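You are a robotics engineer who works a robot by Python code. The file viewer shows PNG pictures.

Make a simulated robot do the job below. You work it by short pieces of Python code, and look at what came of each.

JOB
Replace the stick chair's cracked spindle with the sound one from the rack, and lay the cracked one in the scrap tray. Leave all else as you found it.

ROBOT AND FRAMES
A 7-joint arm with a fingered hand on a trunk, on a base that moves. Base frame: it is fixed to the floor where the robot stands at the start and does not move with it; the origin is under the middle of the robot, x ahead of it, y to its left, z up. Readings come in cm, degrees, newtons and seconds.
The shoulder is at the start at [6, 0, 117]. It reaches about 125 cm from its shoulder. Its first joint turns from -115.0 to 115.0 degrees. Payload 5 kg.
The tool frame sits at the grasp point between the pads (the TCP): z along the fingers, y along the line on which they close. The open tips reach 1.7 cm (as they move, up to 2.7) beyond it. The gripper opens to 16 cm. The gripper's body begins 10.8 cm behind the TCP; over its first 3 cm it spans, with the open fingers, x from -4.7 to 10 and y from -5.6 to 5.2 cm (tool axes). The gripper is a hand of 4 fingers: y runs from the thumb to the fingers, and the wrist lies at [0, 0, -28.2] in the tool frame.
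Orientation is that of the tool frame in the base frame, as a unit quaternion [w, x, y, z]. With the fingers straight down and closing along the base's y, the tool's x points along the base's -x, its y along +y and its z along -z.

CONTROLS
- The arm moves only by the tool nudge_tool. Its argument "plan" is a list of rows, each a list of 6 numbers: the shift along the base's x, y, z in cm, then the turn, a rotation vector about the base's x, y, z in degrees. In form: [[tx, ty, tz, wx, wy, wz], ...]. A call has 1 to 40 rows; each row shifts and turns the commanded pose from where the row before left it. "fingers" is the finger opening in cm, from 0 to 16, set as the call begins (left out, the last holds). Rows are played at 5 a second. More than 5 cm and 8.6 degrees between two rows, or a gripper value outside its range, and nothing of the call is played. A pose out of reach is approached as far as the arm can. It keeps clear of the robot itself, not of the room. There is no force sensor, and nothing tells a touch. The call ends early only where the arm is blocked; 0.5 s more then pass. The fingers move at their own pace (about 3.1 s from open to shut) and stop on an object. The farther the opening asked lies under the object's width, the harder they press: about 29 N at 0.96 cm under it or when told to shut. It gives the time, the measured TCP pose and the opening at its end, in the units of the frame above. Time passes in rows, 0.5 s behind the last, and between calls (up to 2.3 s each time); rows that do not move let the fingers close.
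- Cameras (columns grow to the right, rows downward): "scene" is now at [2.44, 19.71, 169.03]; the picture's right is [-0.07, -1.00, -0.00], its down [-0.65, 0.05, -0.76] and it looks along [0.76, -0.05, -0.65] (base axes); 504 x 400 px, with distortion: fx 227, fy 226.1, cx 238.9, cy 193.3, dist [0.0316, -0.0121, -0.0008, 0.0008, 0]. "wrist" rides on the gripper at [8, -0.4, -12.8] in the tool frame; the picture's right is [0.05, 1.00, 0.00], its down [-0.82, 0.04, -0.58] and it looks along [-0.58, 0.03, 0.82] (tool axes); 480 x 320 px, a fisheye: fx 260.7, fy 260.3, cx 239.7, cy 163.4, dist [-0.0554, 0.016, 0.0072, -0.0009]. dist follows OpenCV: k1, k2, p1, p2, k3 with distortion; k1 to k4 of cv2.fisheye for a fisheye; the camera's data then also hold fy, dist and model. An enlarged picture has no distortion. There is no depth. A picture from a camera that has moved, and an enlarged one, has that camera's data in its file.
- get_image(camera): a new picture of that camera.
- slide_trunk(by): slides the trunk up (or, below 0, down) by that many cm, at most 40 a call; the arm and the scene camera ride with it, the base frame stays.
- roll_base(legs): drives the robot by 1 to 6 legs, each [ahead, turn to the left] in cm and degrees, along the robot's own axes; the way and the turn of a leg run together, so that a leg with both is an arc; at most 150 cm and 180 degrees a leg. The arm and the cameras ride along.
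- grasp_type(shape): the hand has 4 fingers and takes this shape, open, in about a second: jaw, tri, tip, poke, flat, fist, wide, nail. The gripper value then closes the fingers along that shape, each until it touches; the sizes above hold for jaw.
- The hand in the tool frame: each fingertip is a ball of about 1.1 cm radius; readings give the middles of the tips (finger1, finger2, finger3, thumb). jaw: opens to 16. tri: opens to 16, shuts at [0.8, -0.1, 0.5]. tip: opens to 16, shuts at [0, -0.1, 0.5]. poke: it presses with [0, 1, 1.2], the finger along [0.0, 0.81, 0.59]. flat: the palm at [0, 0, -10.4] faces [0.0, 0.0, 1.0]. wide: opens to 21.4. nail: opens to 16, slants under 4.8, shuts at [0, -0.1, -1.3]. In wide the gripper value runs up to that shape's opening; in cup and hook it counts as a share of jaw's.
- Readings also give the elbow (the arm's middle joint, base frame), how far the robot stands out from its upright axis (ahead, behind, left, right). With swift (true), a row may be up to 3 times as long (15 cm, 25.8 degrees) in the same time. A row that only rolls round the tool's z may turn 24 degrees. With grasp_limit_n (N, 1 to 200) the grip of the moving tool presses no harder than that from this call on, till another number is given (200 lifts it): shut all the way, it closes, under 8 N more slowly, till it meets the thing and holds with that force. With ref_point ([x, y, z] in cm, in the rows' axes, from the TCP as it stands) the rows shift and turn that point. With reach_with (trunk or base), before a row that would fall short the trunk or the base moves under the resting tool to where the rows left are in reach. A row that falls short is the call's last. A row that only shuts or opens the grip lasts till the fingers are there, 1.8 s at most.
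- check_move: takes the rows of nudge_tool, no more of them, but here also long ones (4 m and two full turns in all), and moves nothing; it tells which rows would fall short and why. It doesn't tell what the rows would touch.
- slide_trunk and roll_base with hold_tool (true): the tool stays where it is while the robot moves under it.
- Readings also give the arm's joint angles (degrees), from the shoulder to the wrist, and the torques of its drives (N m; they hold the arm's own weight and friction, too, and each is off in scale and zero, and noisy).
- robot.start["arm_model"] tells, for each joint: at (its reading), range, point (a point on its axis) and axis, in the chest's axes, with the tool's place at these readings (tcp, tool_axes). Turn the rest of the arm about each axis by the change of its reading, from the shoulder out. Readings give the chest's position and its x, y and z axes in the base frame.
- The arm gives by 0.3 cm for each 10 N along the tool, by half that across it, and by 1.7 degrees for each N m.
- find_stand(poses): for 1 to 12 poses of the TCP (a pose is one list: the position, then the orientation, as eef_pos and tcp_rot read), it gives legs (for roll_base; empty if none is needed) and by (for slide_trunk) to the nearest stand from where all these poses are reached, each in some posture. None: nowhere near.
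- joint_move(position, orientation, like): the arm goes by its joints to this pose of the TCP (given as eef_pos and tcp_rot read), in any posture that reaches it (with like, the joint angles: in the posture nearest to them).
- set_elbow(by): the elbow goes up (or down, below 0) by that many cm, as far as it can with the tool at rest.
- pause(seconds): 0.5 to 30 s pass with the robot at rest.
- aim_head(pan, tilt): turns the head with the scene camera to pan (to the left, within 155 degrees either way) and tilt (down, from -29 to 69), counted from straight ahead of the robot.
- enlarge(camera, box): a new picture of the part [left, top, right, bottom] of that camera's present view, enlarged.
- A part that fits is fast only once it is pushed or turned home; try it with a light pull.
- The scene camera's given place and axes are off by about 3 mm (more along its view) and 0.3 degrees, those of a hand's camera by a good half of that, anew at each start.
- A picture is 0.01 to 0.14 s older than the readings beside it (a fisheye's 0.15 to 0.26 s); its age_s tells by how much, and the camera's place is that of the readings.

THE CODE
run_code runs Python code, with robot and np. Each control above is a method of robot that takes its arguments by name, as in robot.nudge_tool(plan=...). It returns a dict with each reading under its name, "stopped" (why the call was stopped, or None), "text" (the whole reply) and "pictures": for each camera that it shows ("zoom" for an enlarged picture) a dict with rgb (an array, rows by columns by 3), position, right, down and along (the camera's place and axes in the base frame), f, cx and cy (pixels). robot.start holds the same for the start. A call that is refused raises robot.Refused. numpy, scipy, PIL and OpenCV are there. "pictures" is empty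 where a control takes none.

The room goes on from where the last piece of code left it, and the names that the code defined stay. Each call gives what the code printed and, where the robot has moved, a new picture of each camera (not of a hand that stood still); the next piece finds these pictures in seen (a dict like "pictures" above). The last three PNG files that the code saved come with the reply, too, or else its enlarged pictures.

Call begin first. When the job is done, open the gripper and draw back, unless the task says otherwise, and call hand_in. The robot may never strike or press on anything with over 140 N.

Request:
begin()

```text
The code runs in /workdir/runs/start0.
clock: 0.0
eef_pos: [56.76, -29.14, 102.0]
tcp_rot: [0.0, 0.0, 1.0, 0.0]
width: 16.0
shape: jaw
fingertips: [[3.01, 9.0, 0.7], [0.01, 8.92, 0.76], [-3.04, 9.0, 0.71], [-0.06, -9.25, 0.41]]
joint angles: [49.2, 25.4, 23.6, 113.4, -14.2, 44.0, -107.3]
joint torques: [-0.16, -29.49, 2.51, -12.92, 0.14, -0.09, -0.16]
elbow: [23.86, -17.87, 160.7]
trunk travel left (down, up): [-52.5, 46.5]
robot x, y, heading: [0.27, 0.14, 0.2]
stands out: [63.2, 31.0, 35.0, 40.0]
chest position: [-0.11, -0.03, 116.96]
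chest axes: [[1.0, 0.0, -0.0001], [0.0, 1.0, 0.0001], [0.0001, -0.0001, 1.0]]
head pan, tilt: [-4.1, 40.7]
at 0 s; pictures: scene, wrist
```

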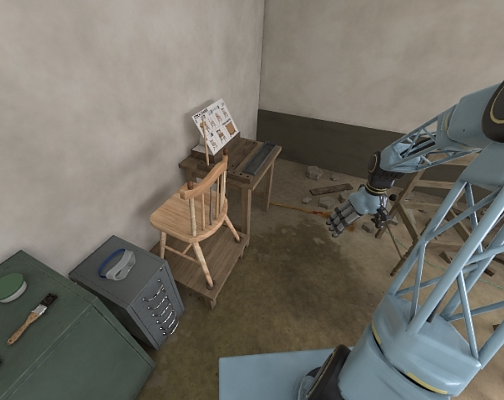

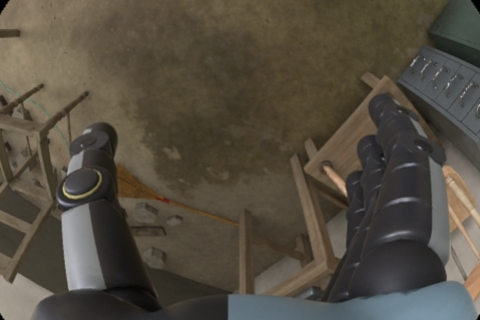

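```python
from PIL import Image
import json
print({k:v for k,v in robot.start.items() if k not in ('pictures','text')})
def save(p,name,scale=1):
    im=Image.fromarray(p['rgb'].astype(np.uint8))
    if scale!=1: im=im.resize((int(im.width*scale),int(im.height*scale)),Image.LANCZOS)
    im.save(name)
r=robot.enlarge(camera='scene',box=[140,140,260,300]); print({k:(v if k!='rgb' else v.shape) for k,v in r['pictures']['zoom'].items()})
save(r['pictures']['zoom'],'a.png')
r=robot.enlarge(camera='scene',box=[180,90,290,190]); save(r['pictures']['zoom'],'b.png')
r=robot.enlarge(camera='scene',box=[185,92,250,160]); save(r['pictures']['zoom'],'c.png')
```

```text
{'stopped': None, 'clock': 0.0, 'eef_pos': [56.76, -29.14, 102.0], 'tcp_rot': [0.0, 0.0, 1.0, 0.0], 'width': 16.0, 'shape': 'jaw', 'fingertips': [[3.01, 9.0, 0.7], [0.01, 8.92, 0.76], [-3.04, 9.0, 0.71], [-0.06, -9.25, 0.41]], 'joint angles': [49.2, 25.4, 23.6, 113.4, -14.2, 44.0, -107.3], 'joint torques': [-0.16, -29.49, 2.51, -12.92, 0.14, -0.09, -0.16], 'elbow': [23.86, -17.87, 160.7], 'trunk travel left (down, up)': [-52.5, 46.5], 'robot x, y, heading': [0.27, 0.14, 0.2], 'stands out': [63.2, 31.0, 35.0, 40.0], 'chest position': [-0.11, -0.03, 116.96], 'chest axes': [[1.0, 0.0, -0.0001], [0.0, 1.0, 0.0001], [0.0001, -0.0001, 1.0]], 'head pan, tilt': [-4.1, 40.7], 'arm_model': {'at': [49.24, 25.41, 23.6, 113.4, -14.25, 43.97, -107.35], 'range': [[-112.0, 112.0], [-18.0, 155.0], [-147.0, 147.0], [2.0, 147.0], [-164.0, 164.0], [-115.0, 115.0], [-172.0, 172.0]], 'point': [[5.99, 0.01, -9.99], [5.99, 0.01, 0.01], [10.19, -4.86, 13.54], [23.62, -17.79, 43.4], [35.96, -22.75, 35.7], [56.73, -29.22, 13.16], [56.74, -29.21, 6.16]], 'axis': [[0.0001, -0.0001, -1.0], [0.7574, 0.6529, 0.0], [0.2801, -0.3249, 0.9033], [0.4579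, 0.8722, 0.1718], [0.6631, -0.2064, -0.7195], [0.2981, 0.9545, 0.0008], [0.0005, 0.0007, -1.0]], 'slides': [False, False, False, False, False, False, False], 'tcp': [56.75, -29.2, -15.02], 'tool_axes': [[-1.0, -0.0001, -0.0005], [-0.0001, 1.0, 0.0007], [0.0005, 0.0007, -1.0]]}}
{'position': array([  2.44,  19.71, 169.03]), 'right': array([-7.070e-02, -9.975e-01, -1.000e-04]), 'down': array([-0.6499,  0.0461, -0.7586]), 'along': array([ 0.7567, -0.0536, -0.6515]), 'f': 561.3, 'cx': 347.5, 'cy': 131.9, 'age_s': 0.018, 'rgb': (396, 504, 3)}
at 0 s; pictures: a.png, b.png, c.png
```

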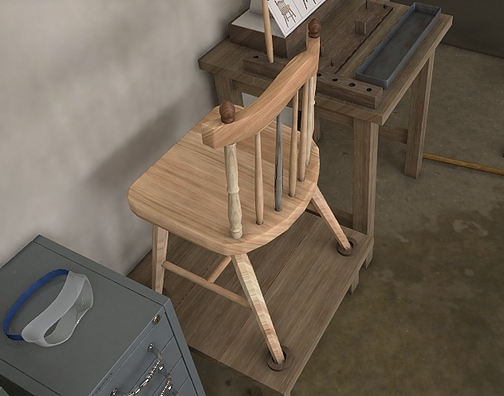

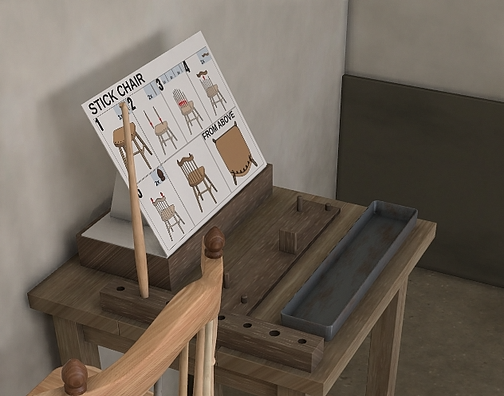

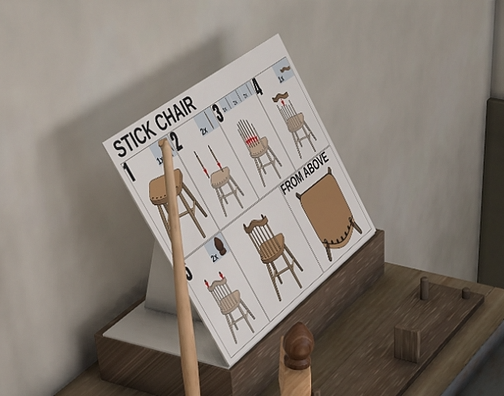

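```python
r=robot.enlarge(camera='scene',box=[175,145,240,235]); save(r['pictures']['zoom'],'a.png',2)
r=robot.enlarge(camera='scene',box=[190,97,242,155]); save(r['pictures']['zoom'],'b.png',2)
r=robot.enlarge(camera='scene',box=[195,130,285,190]); save(r['pictures']['zoom'],'c.png',2)
```

```text
at 0 s; pictures: a.png, b.png, c.png
```

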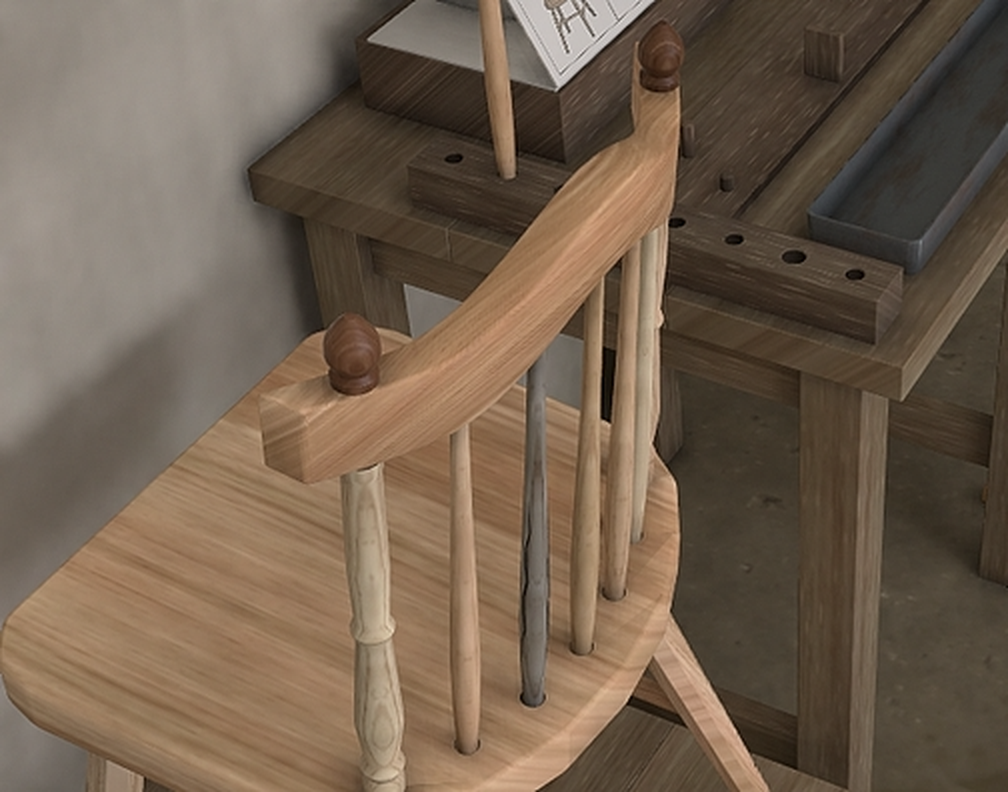

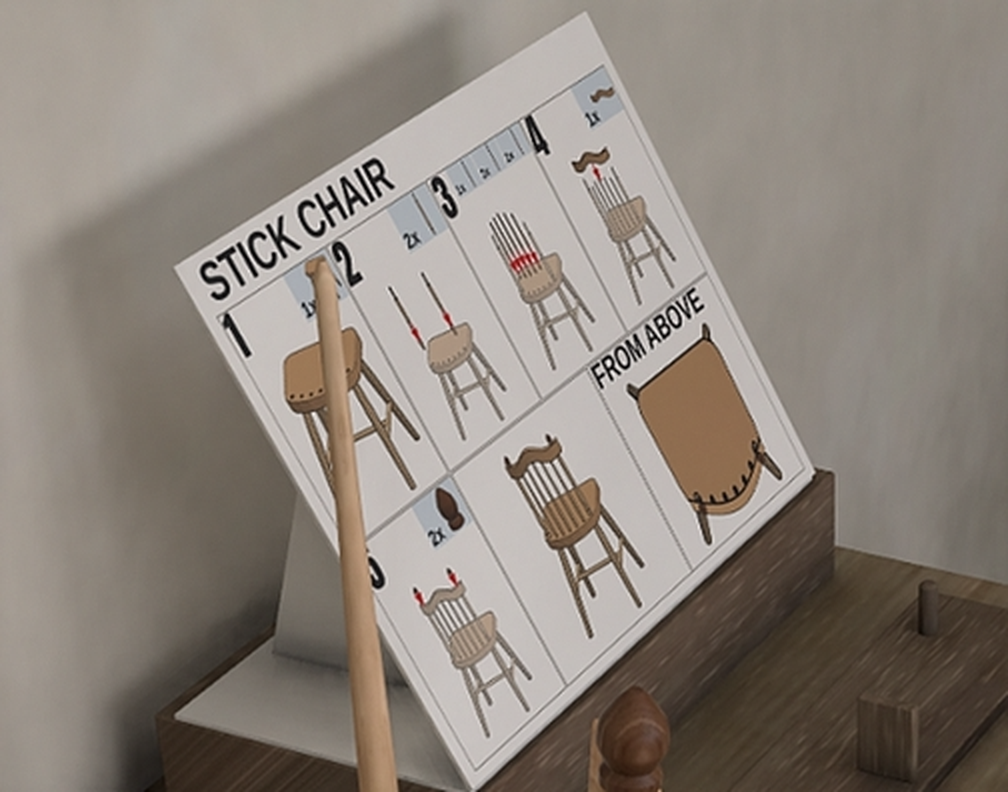

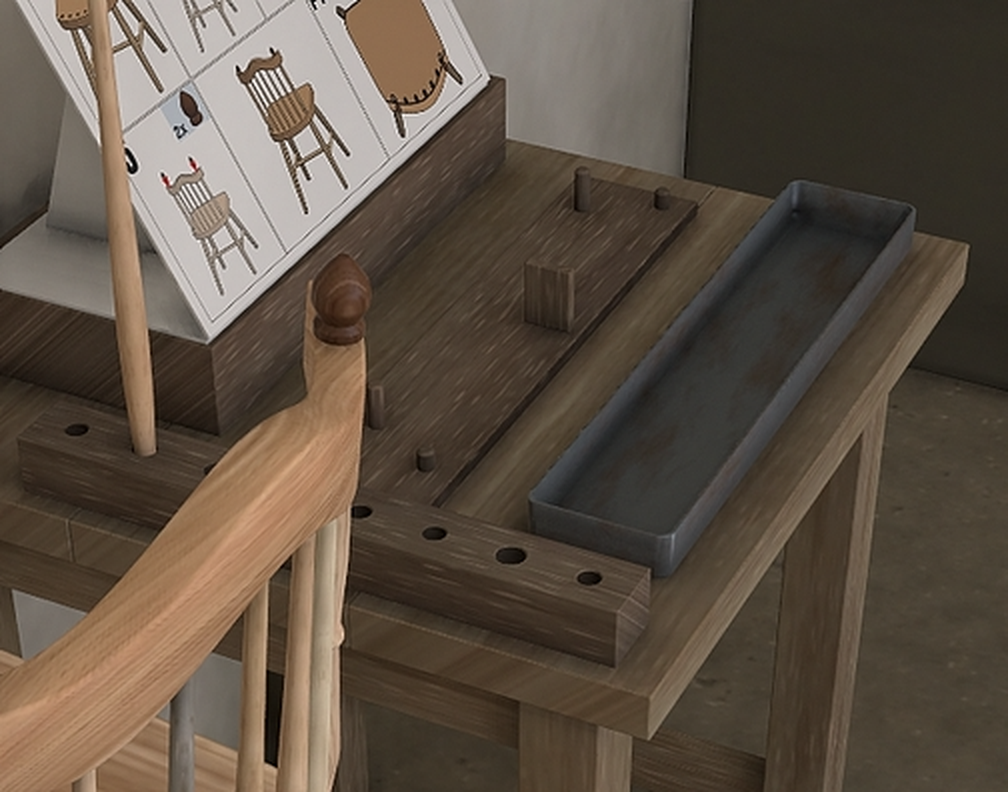

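```python
import cv2, pickle
from scipy.spatial.transform import Rotation as Rot
np.set_printoptions(precision=2,suppress=True)
PICS={}
def zoom(box,name,cam='scene',scale=2):
    r=robot.enlarge(camera=cam,box=[float(b) for b in box]); p=r['pictures']['zoom']; p['scale']=scale; PICS[name]=p; save(p,name+'.png',scale); return p
def snap(cam,name,scale=2):
    r=robot.get_image(camera=cam); p=r['pictures'][cam]; p['scale']=scale; PICS[name]=p; save(p,name+'.png',scale); return p
def ray(p,u,v):
    if isinstance(p,str): p=PICS[p]
    s=p.get('scale',1); u=(u+0.5)/s-0.5; v=(v+0.5)/s-0.5
    f=p['f']; fy=p.get('fy',f)
    K=np.array([[f,0,p['cx']],[0,fy,p['cy']],[0,0,1.]])
    pt=np.array([[[u,v]]],float)
    if p.get('dist') is not None and len(p['dist'])==4:
        x,y=cv2.fisheye.undistortPoints(pt,K,np.array(p['dist'],float))[0,0]
    elif p.get('dist') is not None:
        x,y=cv2.undistortPoints(pt,K,np.array(p['dist'],float))[0,0]
    else: x,y=(u-p['cx'])/f,(v-p['cy'])/fy
    d=np.array(p['along'])+x*np.array(p['right'])+y*np.array(p['down'])
    return np.array(p['position'],float),d/np.linalg.norm(d)
def proj(p,X):
    if isinstance(p,str): p=PICS[p]
    X=np.atleast_2d(np.array(X,float)); s=p.get('scale',1)
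    d=X-np.array(p['position']); c=np.stack([d@np.array(p['right']),d@np.array(p['down']),d@np.array(p['along'])],1)
    f=p['f']; fy=p.get('fy',f); K=np.array([[f,0,p['cx']],[0,fy,p['cy']],[0,0,1.]])
    if p.get('dist') is not None and len(p['dist'])==4:
        uv=cv2.fisheye.projectPoints(c[:,None,:],np.zeros(3),np.zeros(3),K,np.array(p['dist'],float))[0][:,0]
    elif p.get('dist') is not None:
        uv=cv2.projectPoints(c,np.zeros(3),np.zeros(3),K,np.array(p['dist'],float))[0][:,0]
    else: uv=np.stack([c[:,0]/c[:,2]*f+p['cx'],c[:,1]/c[:,2]*fy+p['cy']],1)
    return (uv+0.5)*s-0.5
def tri(*obs):
    A=np.zeros((3,3));b=np.zeros(3);rs=[]
    for o in obs:
        c,d=ray(*o); M=np.eye(3)-np.outer(d,d); A+=M; b+=M@c; rs.append((c,M))
    X=np.linalg.solve(A,b)
    return X,np.array([np.linalg.norm(M@(X-c)) for c,M in rs])
def onz(p,u,v,z):
    c,d=ray(p,u,v); return c+d*(z-c[2])/d[2]
def st(r):
    print({k:r[k] for k in ['stopped','clock','eef_pos','tcp_rot','width','joint angles','elbow','robot x, y, heading','trunk travel left (down, up)'] if k in r})
p=snap('scene','s0'); print({k:v for k,v in p.items() if k!='rgb'})
zoom([175,145,240,235],'z0a'); zoom([195,130,285,190],'z0b')
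ims=[]
for pan in (60,-60,130,-130):
    r=robot.aim_head(pan=pan,tilt=40); ims.append(robot.get_image(camera='scene')['pictures']['scene']['rgb'])
Image.fromarray(np.vstack([np.hstack(ims[:2]),np.hstack(ims[2:])])).save('around.png')
r=robot.aim_head(pan=5,tilt=40)
print(r['text'])
```

```text
{'position': array([  2.44,  19.71, 169.03]), 'right': array([-0.07, -1.  , -0.  ]), 'down': array([-0.65,  0.05, -0.76]), 'along': array([ 0.76, -0.05, -0.65]), 'f': 227.0, 'cx': 238.9, 'cy': 193.3, 'fy': 226.1, 'dist': array([ 0.03, -0.01, -0.  ,  0.  ,  0.  ]), 'model': 'radial', 'age_s': 0.018, 'scale': 2}
clock: 14.0
eef_pos: [56.76, -29.14, 102.0]
tcp_rot: [0.0, 0.0, 1.0, 0.0]
width: 16.0
shape: jaw
fingertips: [[3.01, 9.0, 0.7], [0.01, 8.92, 0.76], [-3.04, 9.0, 0.71], [-0.06, -9.25, 0.41]]
joint angles: [49.2, 25.4, 23.6, 113.4, -14.3, 44.0, -107.3]
joint torques: [0.76, -29.63, 2.1, -13.31, 0.02, -0.16, -0.11]
elbow: [23.86, -17.87, 160.7]
trunk travel left (down, up): [-52.5, 46.5]
robot x, y, heading: [0.27, 0.14, 0.2]
stands out: [63.2, 31.0, 35.0, 40.0]
chest position: [-0.11, -0.03, 116.96]
chest axes: [[1.0, 0.0, -0.0001], [0.0, 1.0, 0.0001], [0.0001, -0.0001, 1.0]]
head pan, tilt: [5.0, 40.0]
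at 14 s; pictures: scene, wrist, z0a.png, z0b.png, around.png
```

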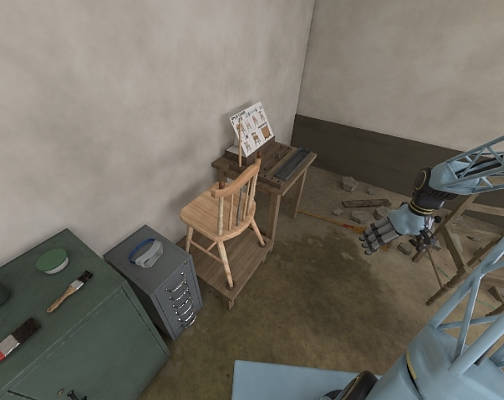

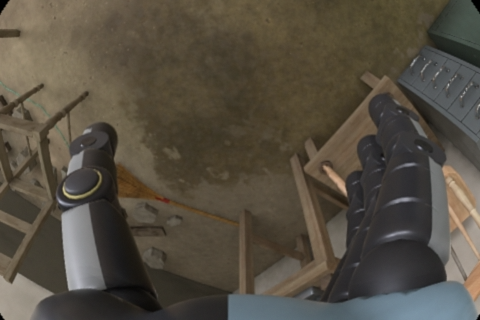

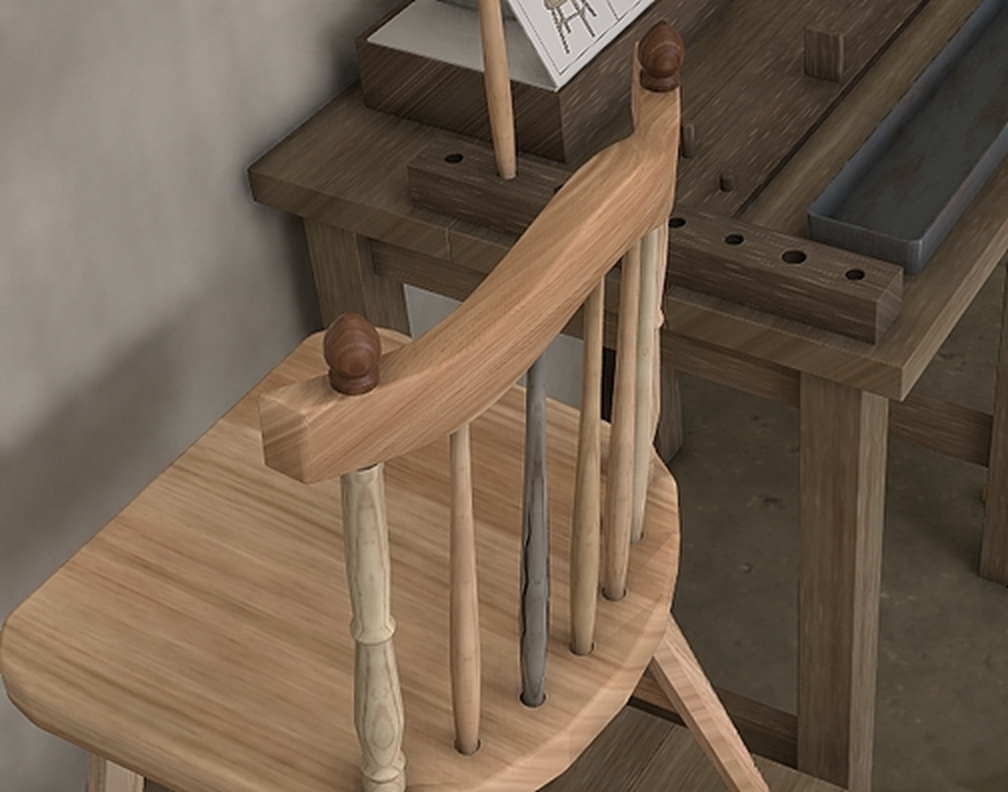

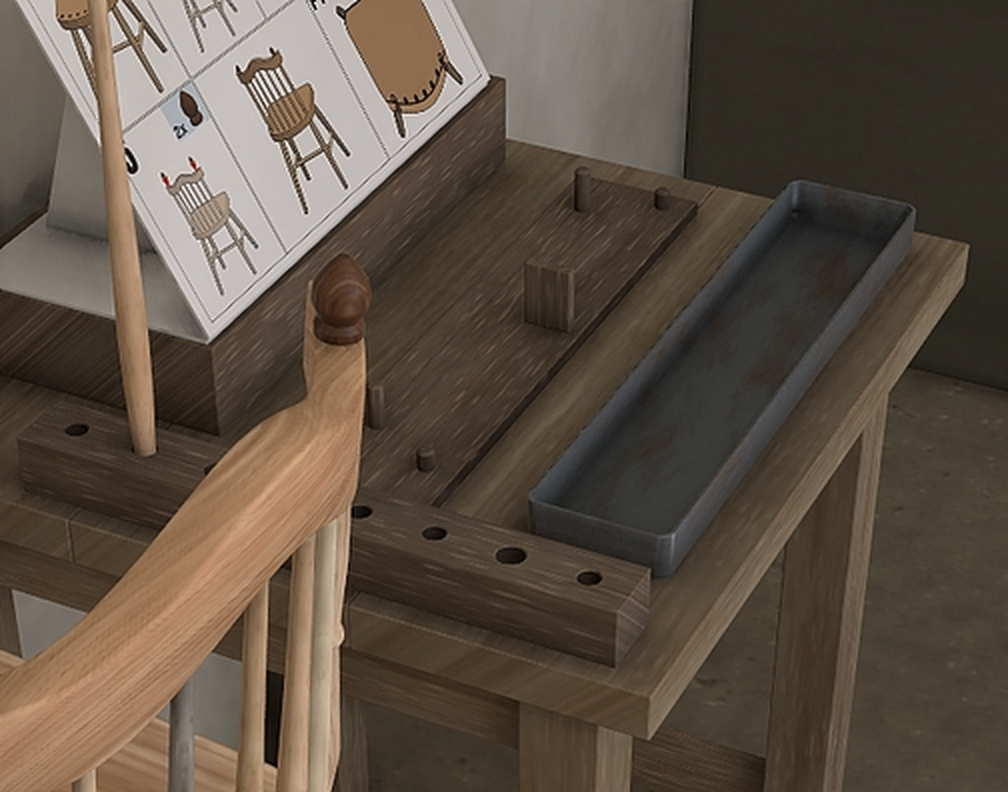

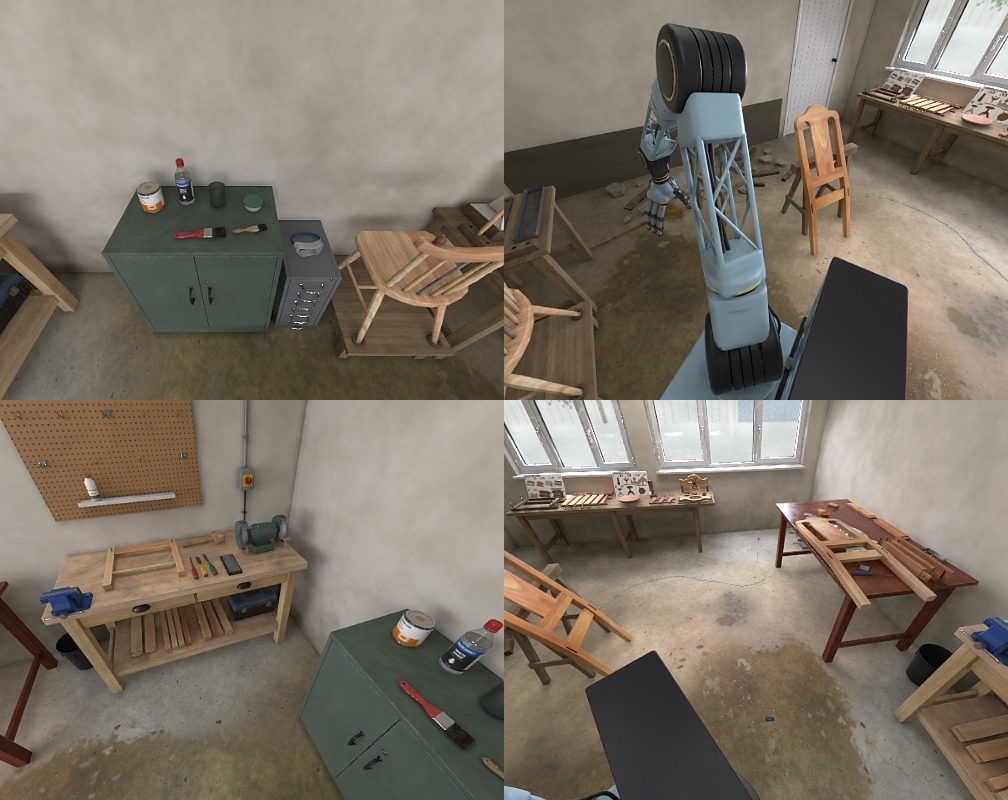

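```python
for n,(u,v) in dict(platfoot=(426,614),tableleg=(494,490),tableleg2=(536,420),cab=(310,740),filing=(350,640)).items(): print(n,onz('s0',u,v,0))
r=robot.slide_trunk(by=-35); st(r)
r=robot.aim_head(pan=5,tilt=25)
snap('scene','s1')
```

```text
platfoot [74.77 33.46 -0.  ]
tableleg [126.87   3.8    0.  ]
tableleg2 [169.98 -22.6    0.  ]
cab [41.08 67.17  0.  ]
filing [68.04 59.38  0.  ]
{'stopped': None, 'clock': 15.3, 'eef_pos': [56.87, -29.31, 95.38], 'tcp_rot': [0.0, 0.0, 1.0, 0.001], 'width': 16.0, 'joint angles': [49.1, 25.4, 23.4, 113.3, -14.1, 44.0, -107.5], 'elbow': [23.36, -17.87, 154.05], 'robot x, y, heading': [0.27, 0.14, 0.2], 'trunk travel left (down, up)': [-46.0, 53.0]}
at 16 s; pictures: scene, wrist, s1.png
```

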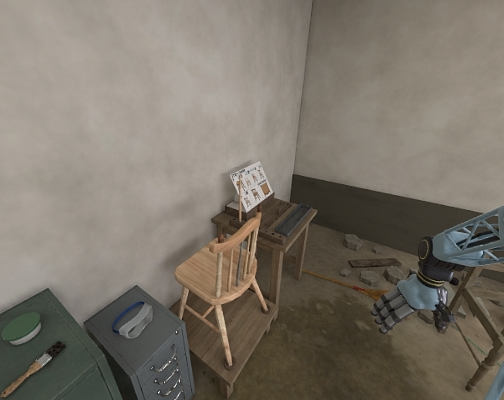

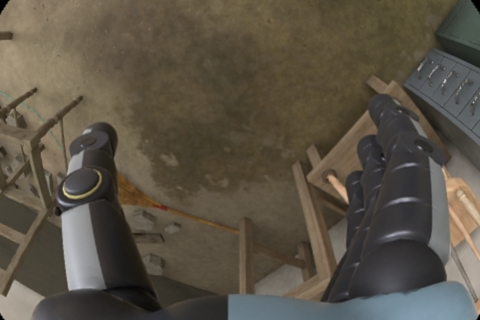

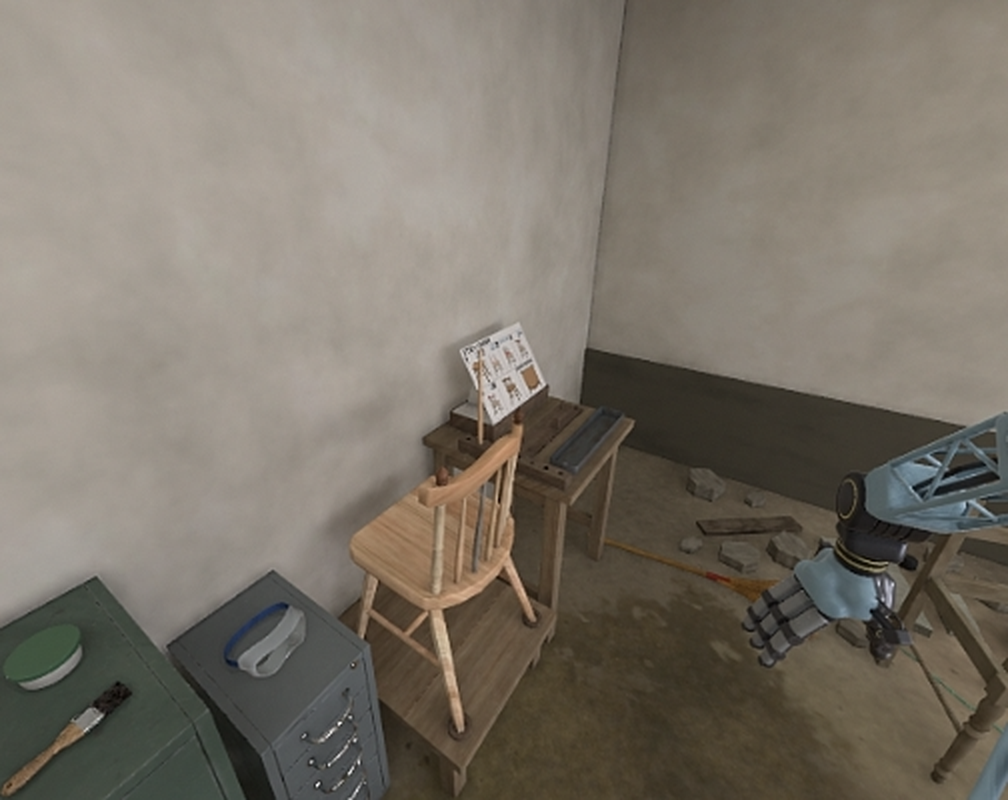

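```python
r=robot.slide_trunk(by=35); print(r['text'])
r=robot.aim_head(pan=5,tilt=45)
snap('scene','s2')
```

```text
clock: 21.4
eef_pos: [56.78, -29.23, 130.33]
tcp_rot: [0.0, 0.0, 1.0, 0.001]
width: 16.0
shape: jaw
fingertips: [[3.01, 9.0, 0.7], [0.01, 8.92, 0.76], [-3.04, 9.0, 0.71], [-0.06, -9.25, 0.41]]
joint angles: [49.2, 25.5, 23.6, 113.4, -14.3, 44.0, -107.4]
joint torques: [0.65, -31.72, 2.45, -14.29, 0.23, -0.05, -0.19]
elbow: [23.75, -17.83, 188.81]
trunk travel left (down, up): [-81.0, 18.0]
robot x, y, heading: [0.27, 0.14, 0.2]
stands out: [63.2, 31.0, 35.0, 40.1]
chest position: [0.03, 0.01, 145.38]
chest axes: [[1.0, 0.0, -0.0002], [0.0, 1.0, 0.0002], [0.0002, -0.0002, 1.0]]
head pan, tilt: [5.0, 25.0]
at 23 s; pictures: scene, wrist, s2.png
```

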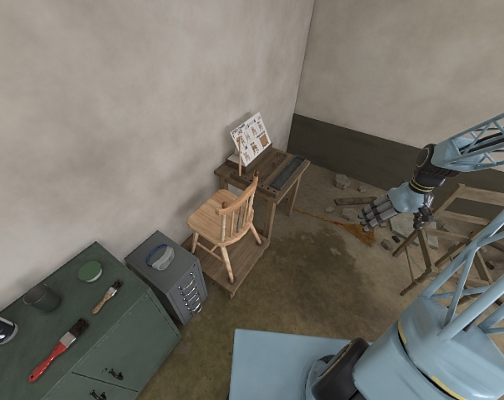

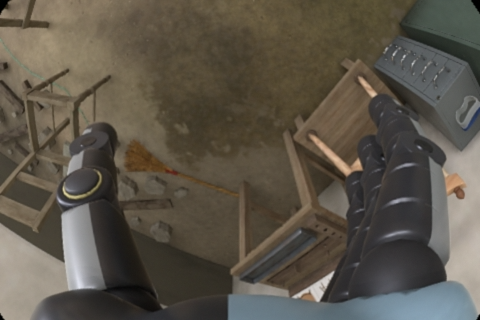

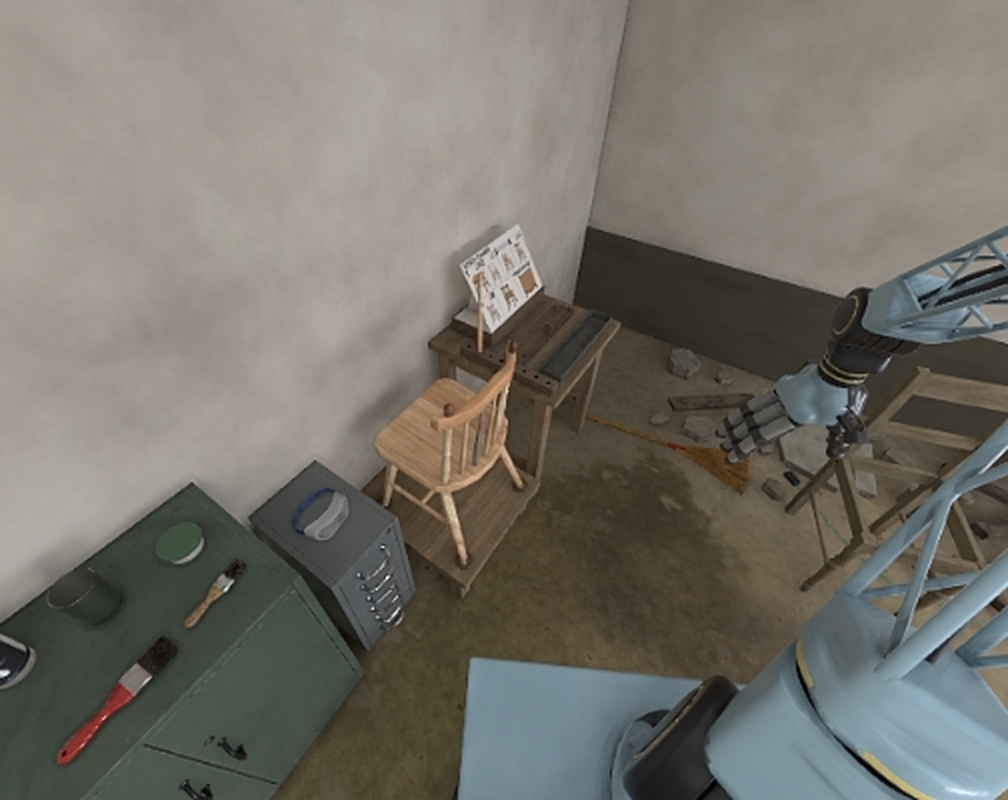

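```python
zoom([205,160,275,250],'z2a'); zoom([215,135,315,205],'z2b')
print(tri(('s0',393,371),('s2',449,410),('s1',442,476)))
print(tri(('s0',450,318),('s2',513,348),('s1',519,419)))
```

```text
(array([ 84.16,  35.19, 105.03]), array([1.9 , 0.96, 0.95]))
(array([115.91,  19.62, 100.99]), array([2.24, 0.64, 1.62]))
at 23 s; pictures: z2a.png, z2b.png
```

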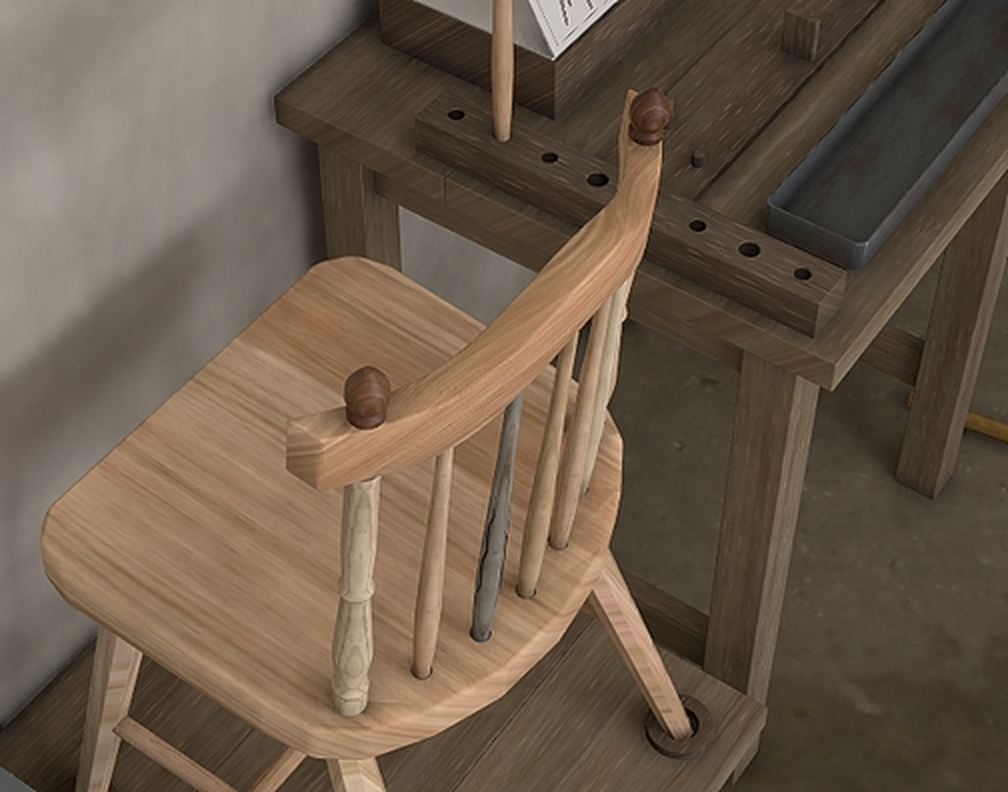

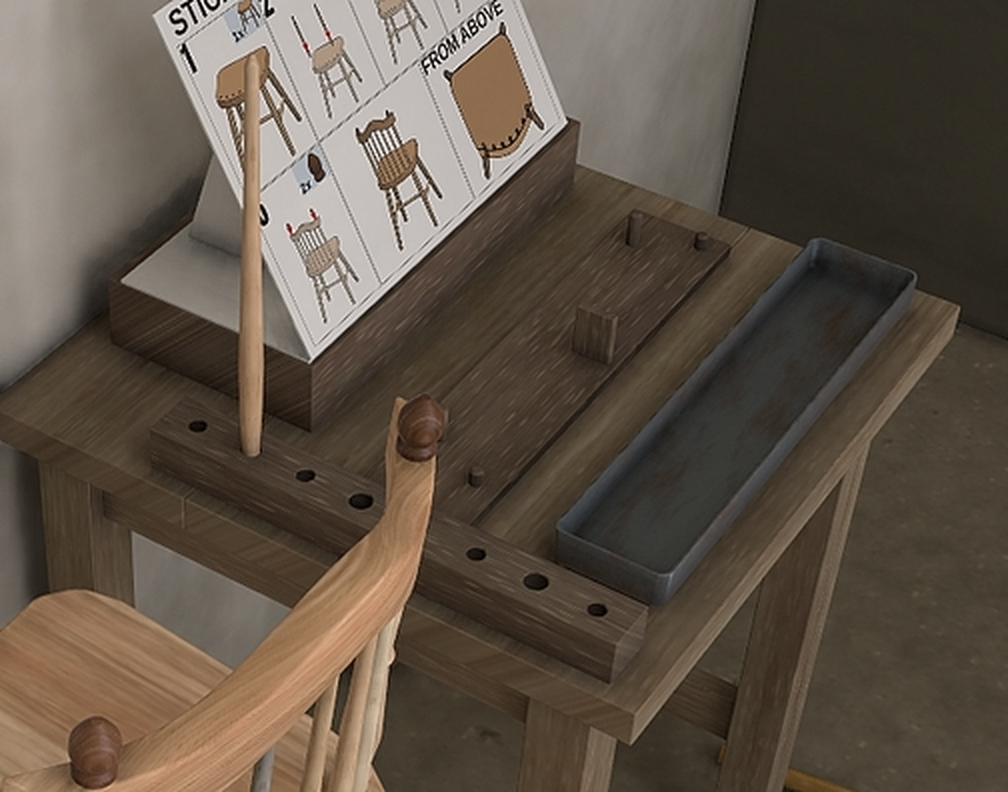

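```python
F={'knobL':(('z0a',352,345),('z2a',367,393)),
'knobR':(('z0a',661,50),('z2a',650,110)),
's1':(('z0a',467,747),('z2a',423,672)),
's2':(('z0a',533,700),('z2a',481,635)),
's3':(('z0a',582,648),('z2a',526,592)),
's4':(('z0a',615,594),('z2a',560,543)),
'rack0':(('z0b',77,429),('z2b',198,426)),
'rack1':(('z0b',144,452),('z2b',251,451)),
'rack7':(('z0b',589,578),('z2b',597,609)),
'pegLfar':(('z0b',583,171),('z2b',636,214)),
'pegSfar':(('z0b',662,192),('z2b',703,237)),
'pegSnear':(('z0b',425,453),('z2b',476,472)),
'tabcorner':(('z0b',650,700),('z2b',636,712)),
'tabcorner2':(('z0b',968,245),('z2b',960,307)),
'tray_near':(('z0b',672,537),('z2b',667,575)),
'tray_far':(('z0b',795,182),('z2b',815,239)),
}
for k,v in F.items(): print(k,*tri(*v))
print(onz('s2',462,596,0),onz('s2',578,432,0),onz('s2',745,492,0),onz('s2',805,588,0),onz('s2',790,512,0), onz('s2',588,415,0))
```

```text
knobL [ 83.73  35.94 105.74] [0.08 0.08]
knobR [112.9   19.39 105.4 ] [0.07 0.07]
s1 [89.95 34.26 66.77] [0.01 0.01]
s2 [93.95 30.05 66.56] [0.04 0.04]
s3 [98.1  26.76 67.02] [0.08 0.08]
s4 [103.52  24.4   66.69] [0.04 0.04]
rack0 [143.43  36.77  78.34] [0.08 0.08]
rack1 [141.58  32.4   77.6 ] [0.02 0.02]
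rack7 [125.36   5.24  78.02] [0.09 0.09]
pegLfar [175.58   0.71  78.72] [0.1 0.1]
pegSfar [174.78  -5.31  77.19] [0.02 0.02]
pegSnear [141.88  14.31  76.47] [0.09 0.09]
tabcorner [120.64   1.85  72.19] [0.07 0.07]
tabcorner2 [169.99 -27.9   74.48] [0.07 0.07]
tray_near [130.29  -0.33  77.26] [0.2 0.2]
tray_far [174.19 -15.13  77.96] [0.15 0.15]
[74.34 34.17  0.  ] [167.97 -20.35   0.  ] [136.57 -99.36   0.  ] [  90.88 -108.83    0.  ] [ 127.19 -116.77   -0.  ] [181.27 -26.95   0.  ]
at 23 s; pictures: none, as the robot has not moved
```

```python
def extra(r):
    std=('clock','eef_pos','tcp_rot','width','shape','fingertips','joint','elbow','trunk travel','robot x','stands out','chest','head pan')
    for l in r['text'].split('\n'):
        if not l.startswith(std): print('>>',l)
r=robot.aim_head(pan=-45,tilt=55); snap('scene','s3')
p=PICS['s3']
im=Image.open('s3.png').convert('RGB'); from PIL import ImageDraw
d=ImageDraw.Draw(im)
for c,rad,col in (((91.6,-41.3),50,'red'),((45,-20),50,'yellow')):
    P=np.array([[c[0]+rad*np.cos(a),c[1]+rad*np.sin(a),0] for a in np.linspace(0,2*np.pi,60)])
    d.line([tuple(x) for x in proj(p,P)],fill=col)
im.save('s3.png')
```

```text
at 24 s; pictures: scene, wrist, s3.png
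```

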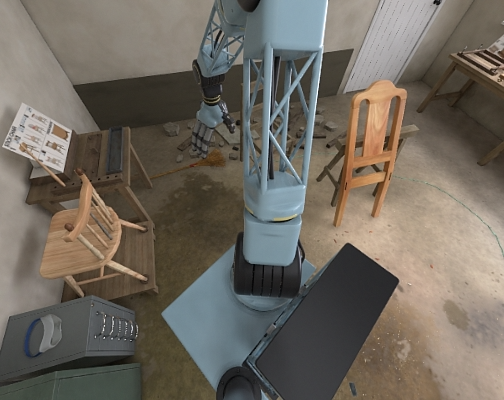

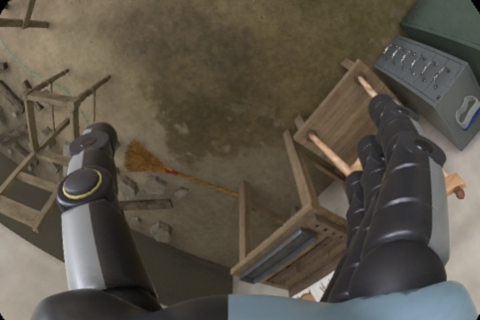

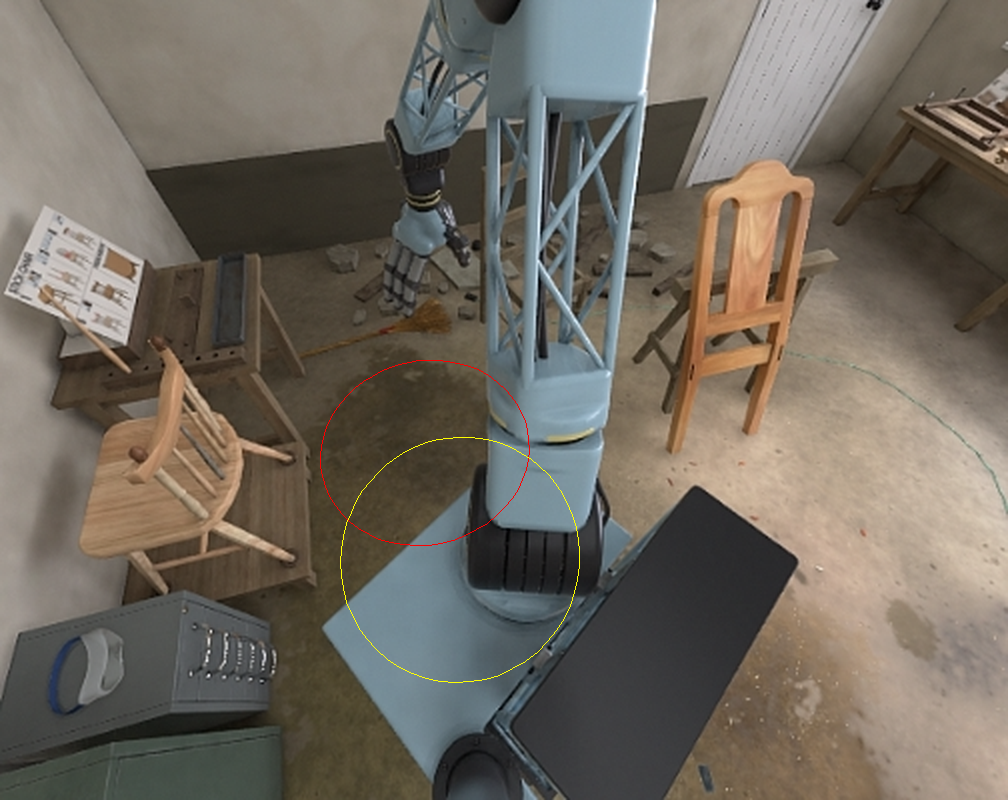

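```python
r=robot.roll_base(legs=[[0,-24.5],[55,0]]); st(r); extra(r)
r=robot.aim_head(pan=65,tilt=52); snap('scene','s4')
```

```text
{'stopped': None, 'clock': 28.9, 'eef_pos': [87.85, -72.18, 130.5], 'tcp_rot': [0.001, 0.212, 0.977, 0.001], 'width': 16.0, 'joint angles': [49.2, 25.4, 23.6, 113.4, -14.2, 44.0, -107.4], 'elbow': [62.56, -47.92, 188.92], 'robot x, y, heading': [48.43, -21.88, -24.3], 'trunk travel left (down, up)': [-81.0, 18.0]}
at 31 s; pictures: scene, wrist, s4.png
```

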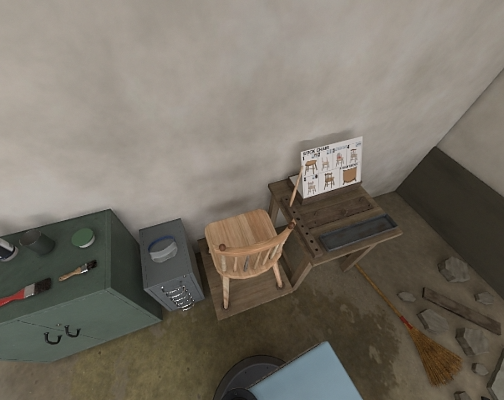

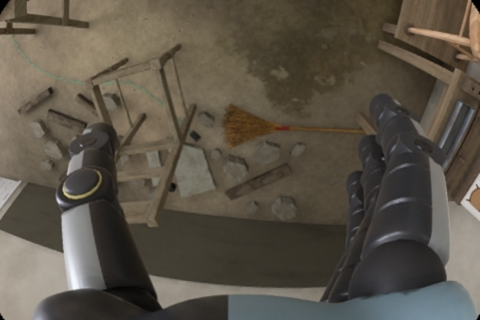

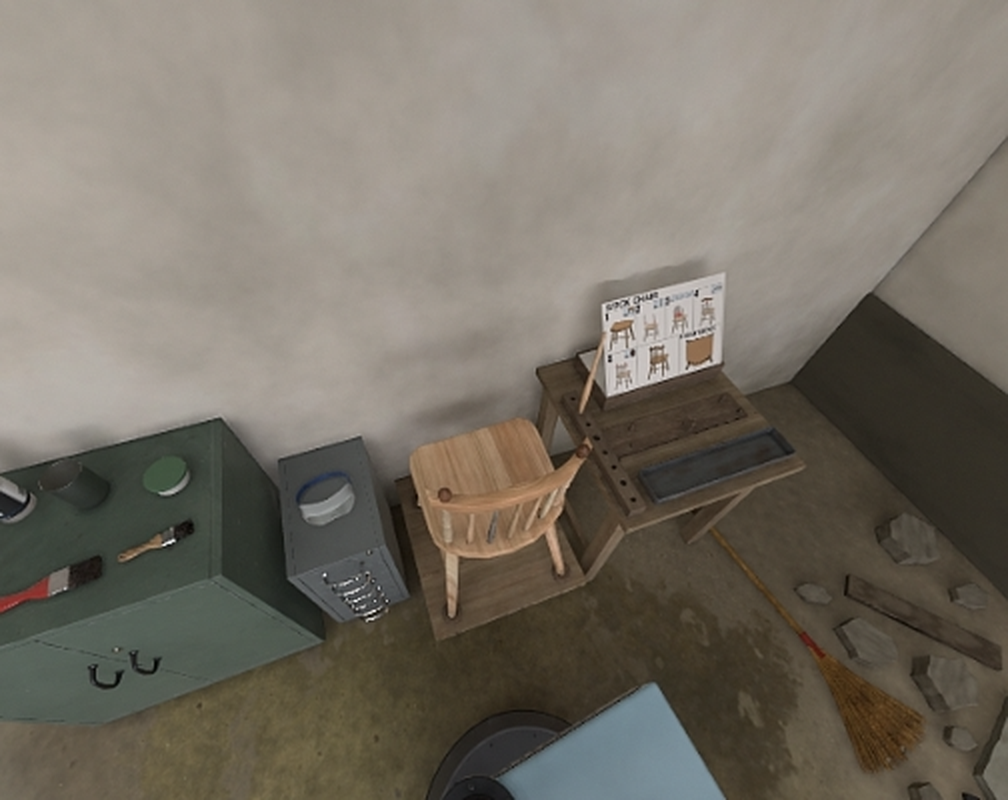

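```python
zoom([208,212,308,290],'z4a'); zoom([275,160,405,265],'z4b'); zoom([295,132,375,202],'z4c')
```

```text
at 31 s; pictures: z4a.png, z4b.png, z4c.png
```

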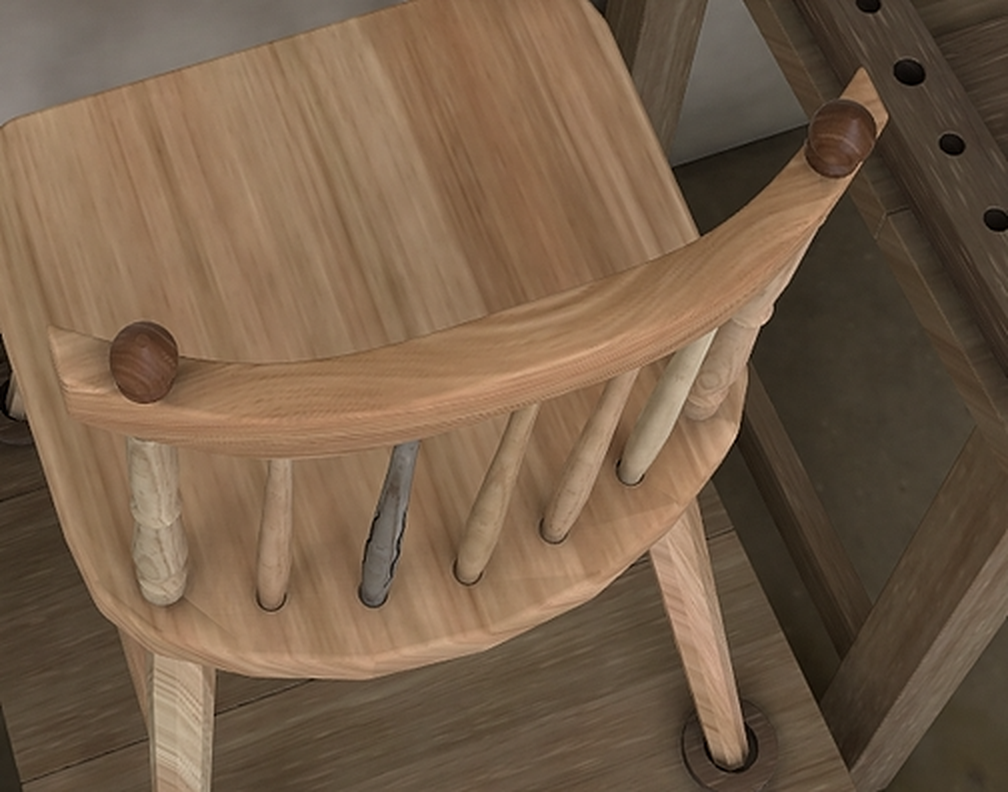

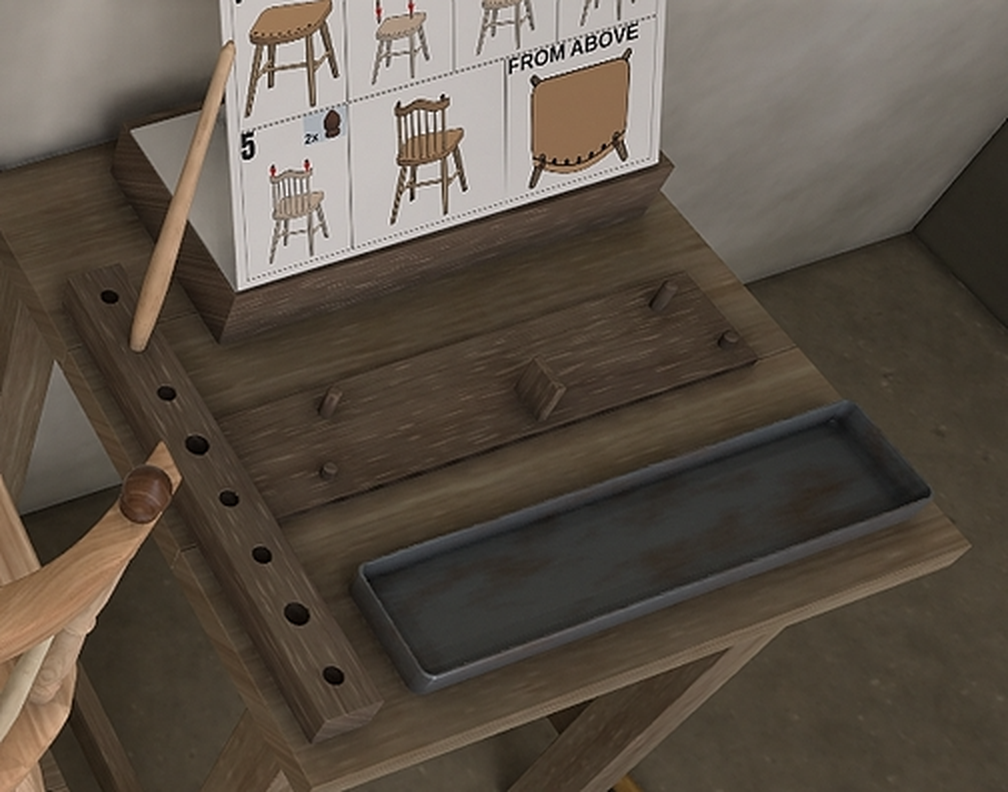

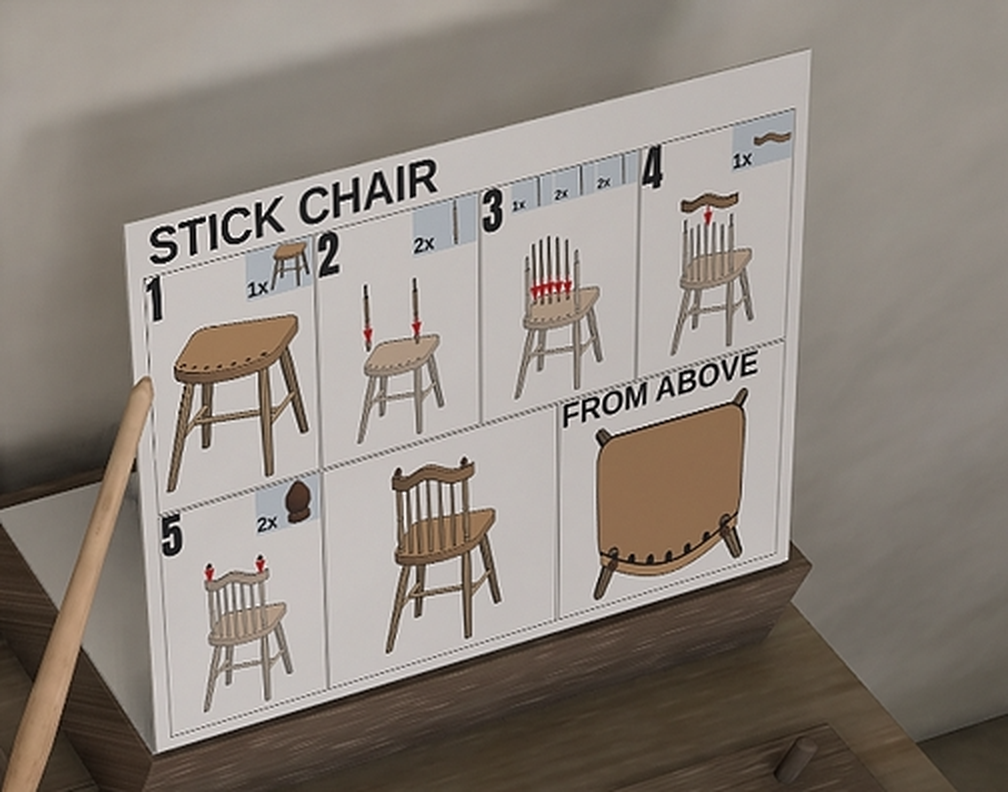

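```python
r=robot.roll_base(legs=[[46,0],[0,84.3]]); st(r); extra(r)
r=robot.aim_head(pan=0,tilt=55); snap('scene','s5')
```

```text
{'stopped': None, 'clock': 37.6, 'eef_pos': [141.51, -3.16, 130.52], 'tcp_rot': [0.0, -0.524, 0.852, -0.001], 'width': 16.0, 'joint angles': [49.1, 25.4, 23.5, 113.3, -14.3, 44.0, -107.2], 'elbow': [116.38, -27.61, 188.72], 'robot x, y, heading': [90.06, -40.49, 63.3], 'trunk travel left (down, up)': [-81.0, 18.0]}
at 39 s; pictures: scene, wrist, s5.png
```

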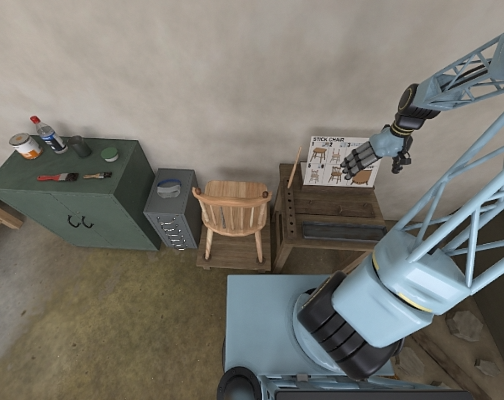

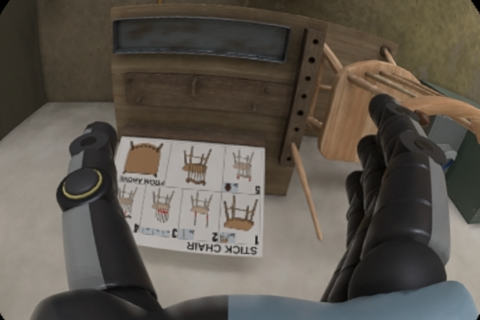

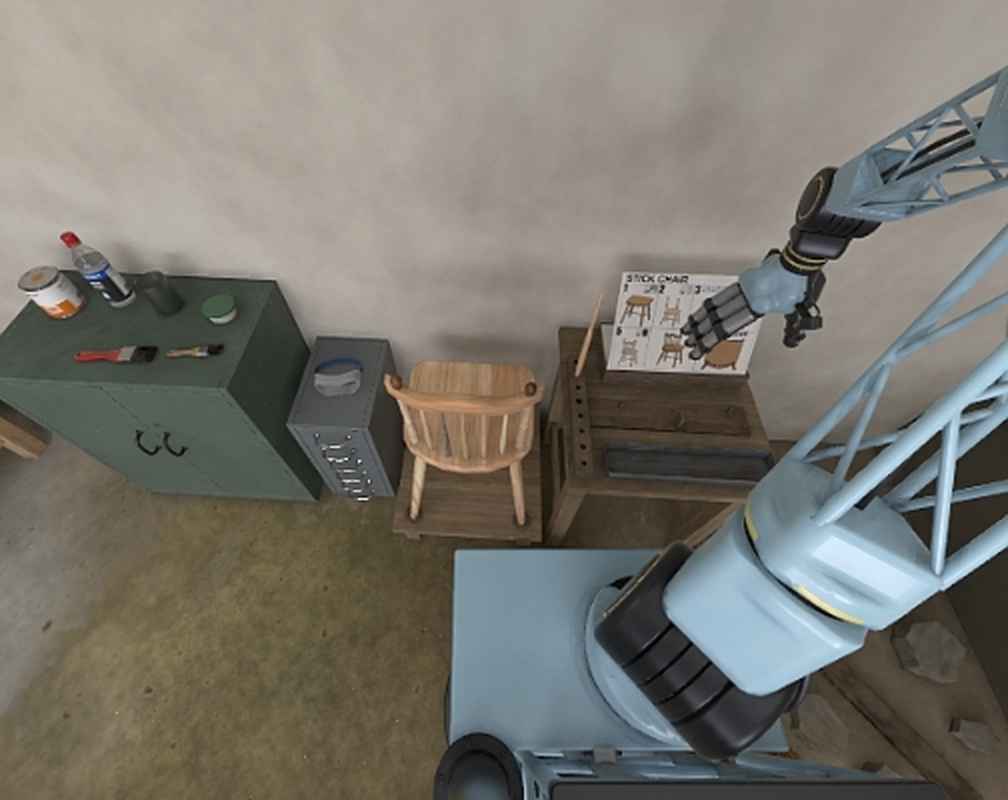

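```python
zoom([186,172,280,246],'z5a'); zoom([278,140,392,245],'z5b')
r=robot.slide_trunk(by=-0.1); extra(r)
```

```text
at 40 s; pictures: scene, wrist, z5a.png, z5b.png
```

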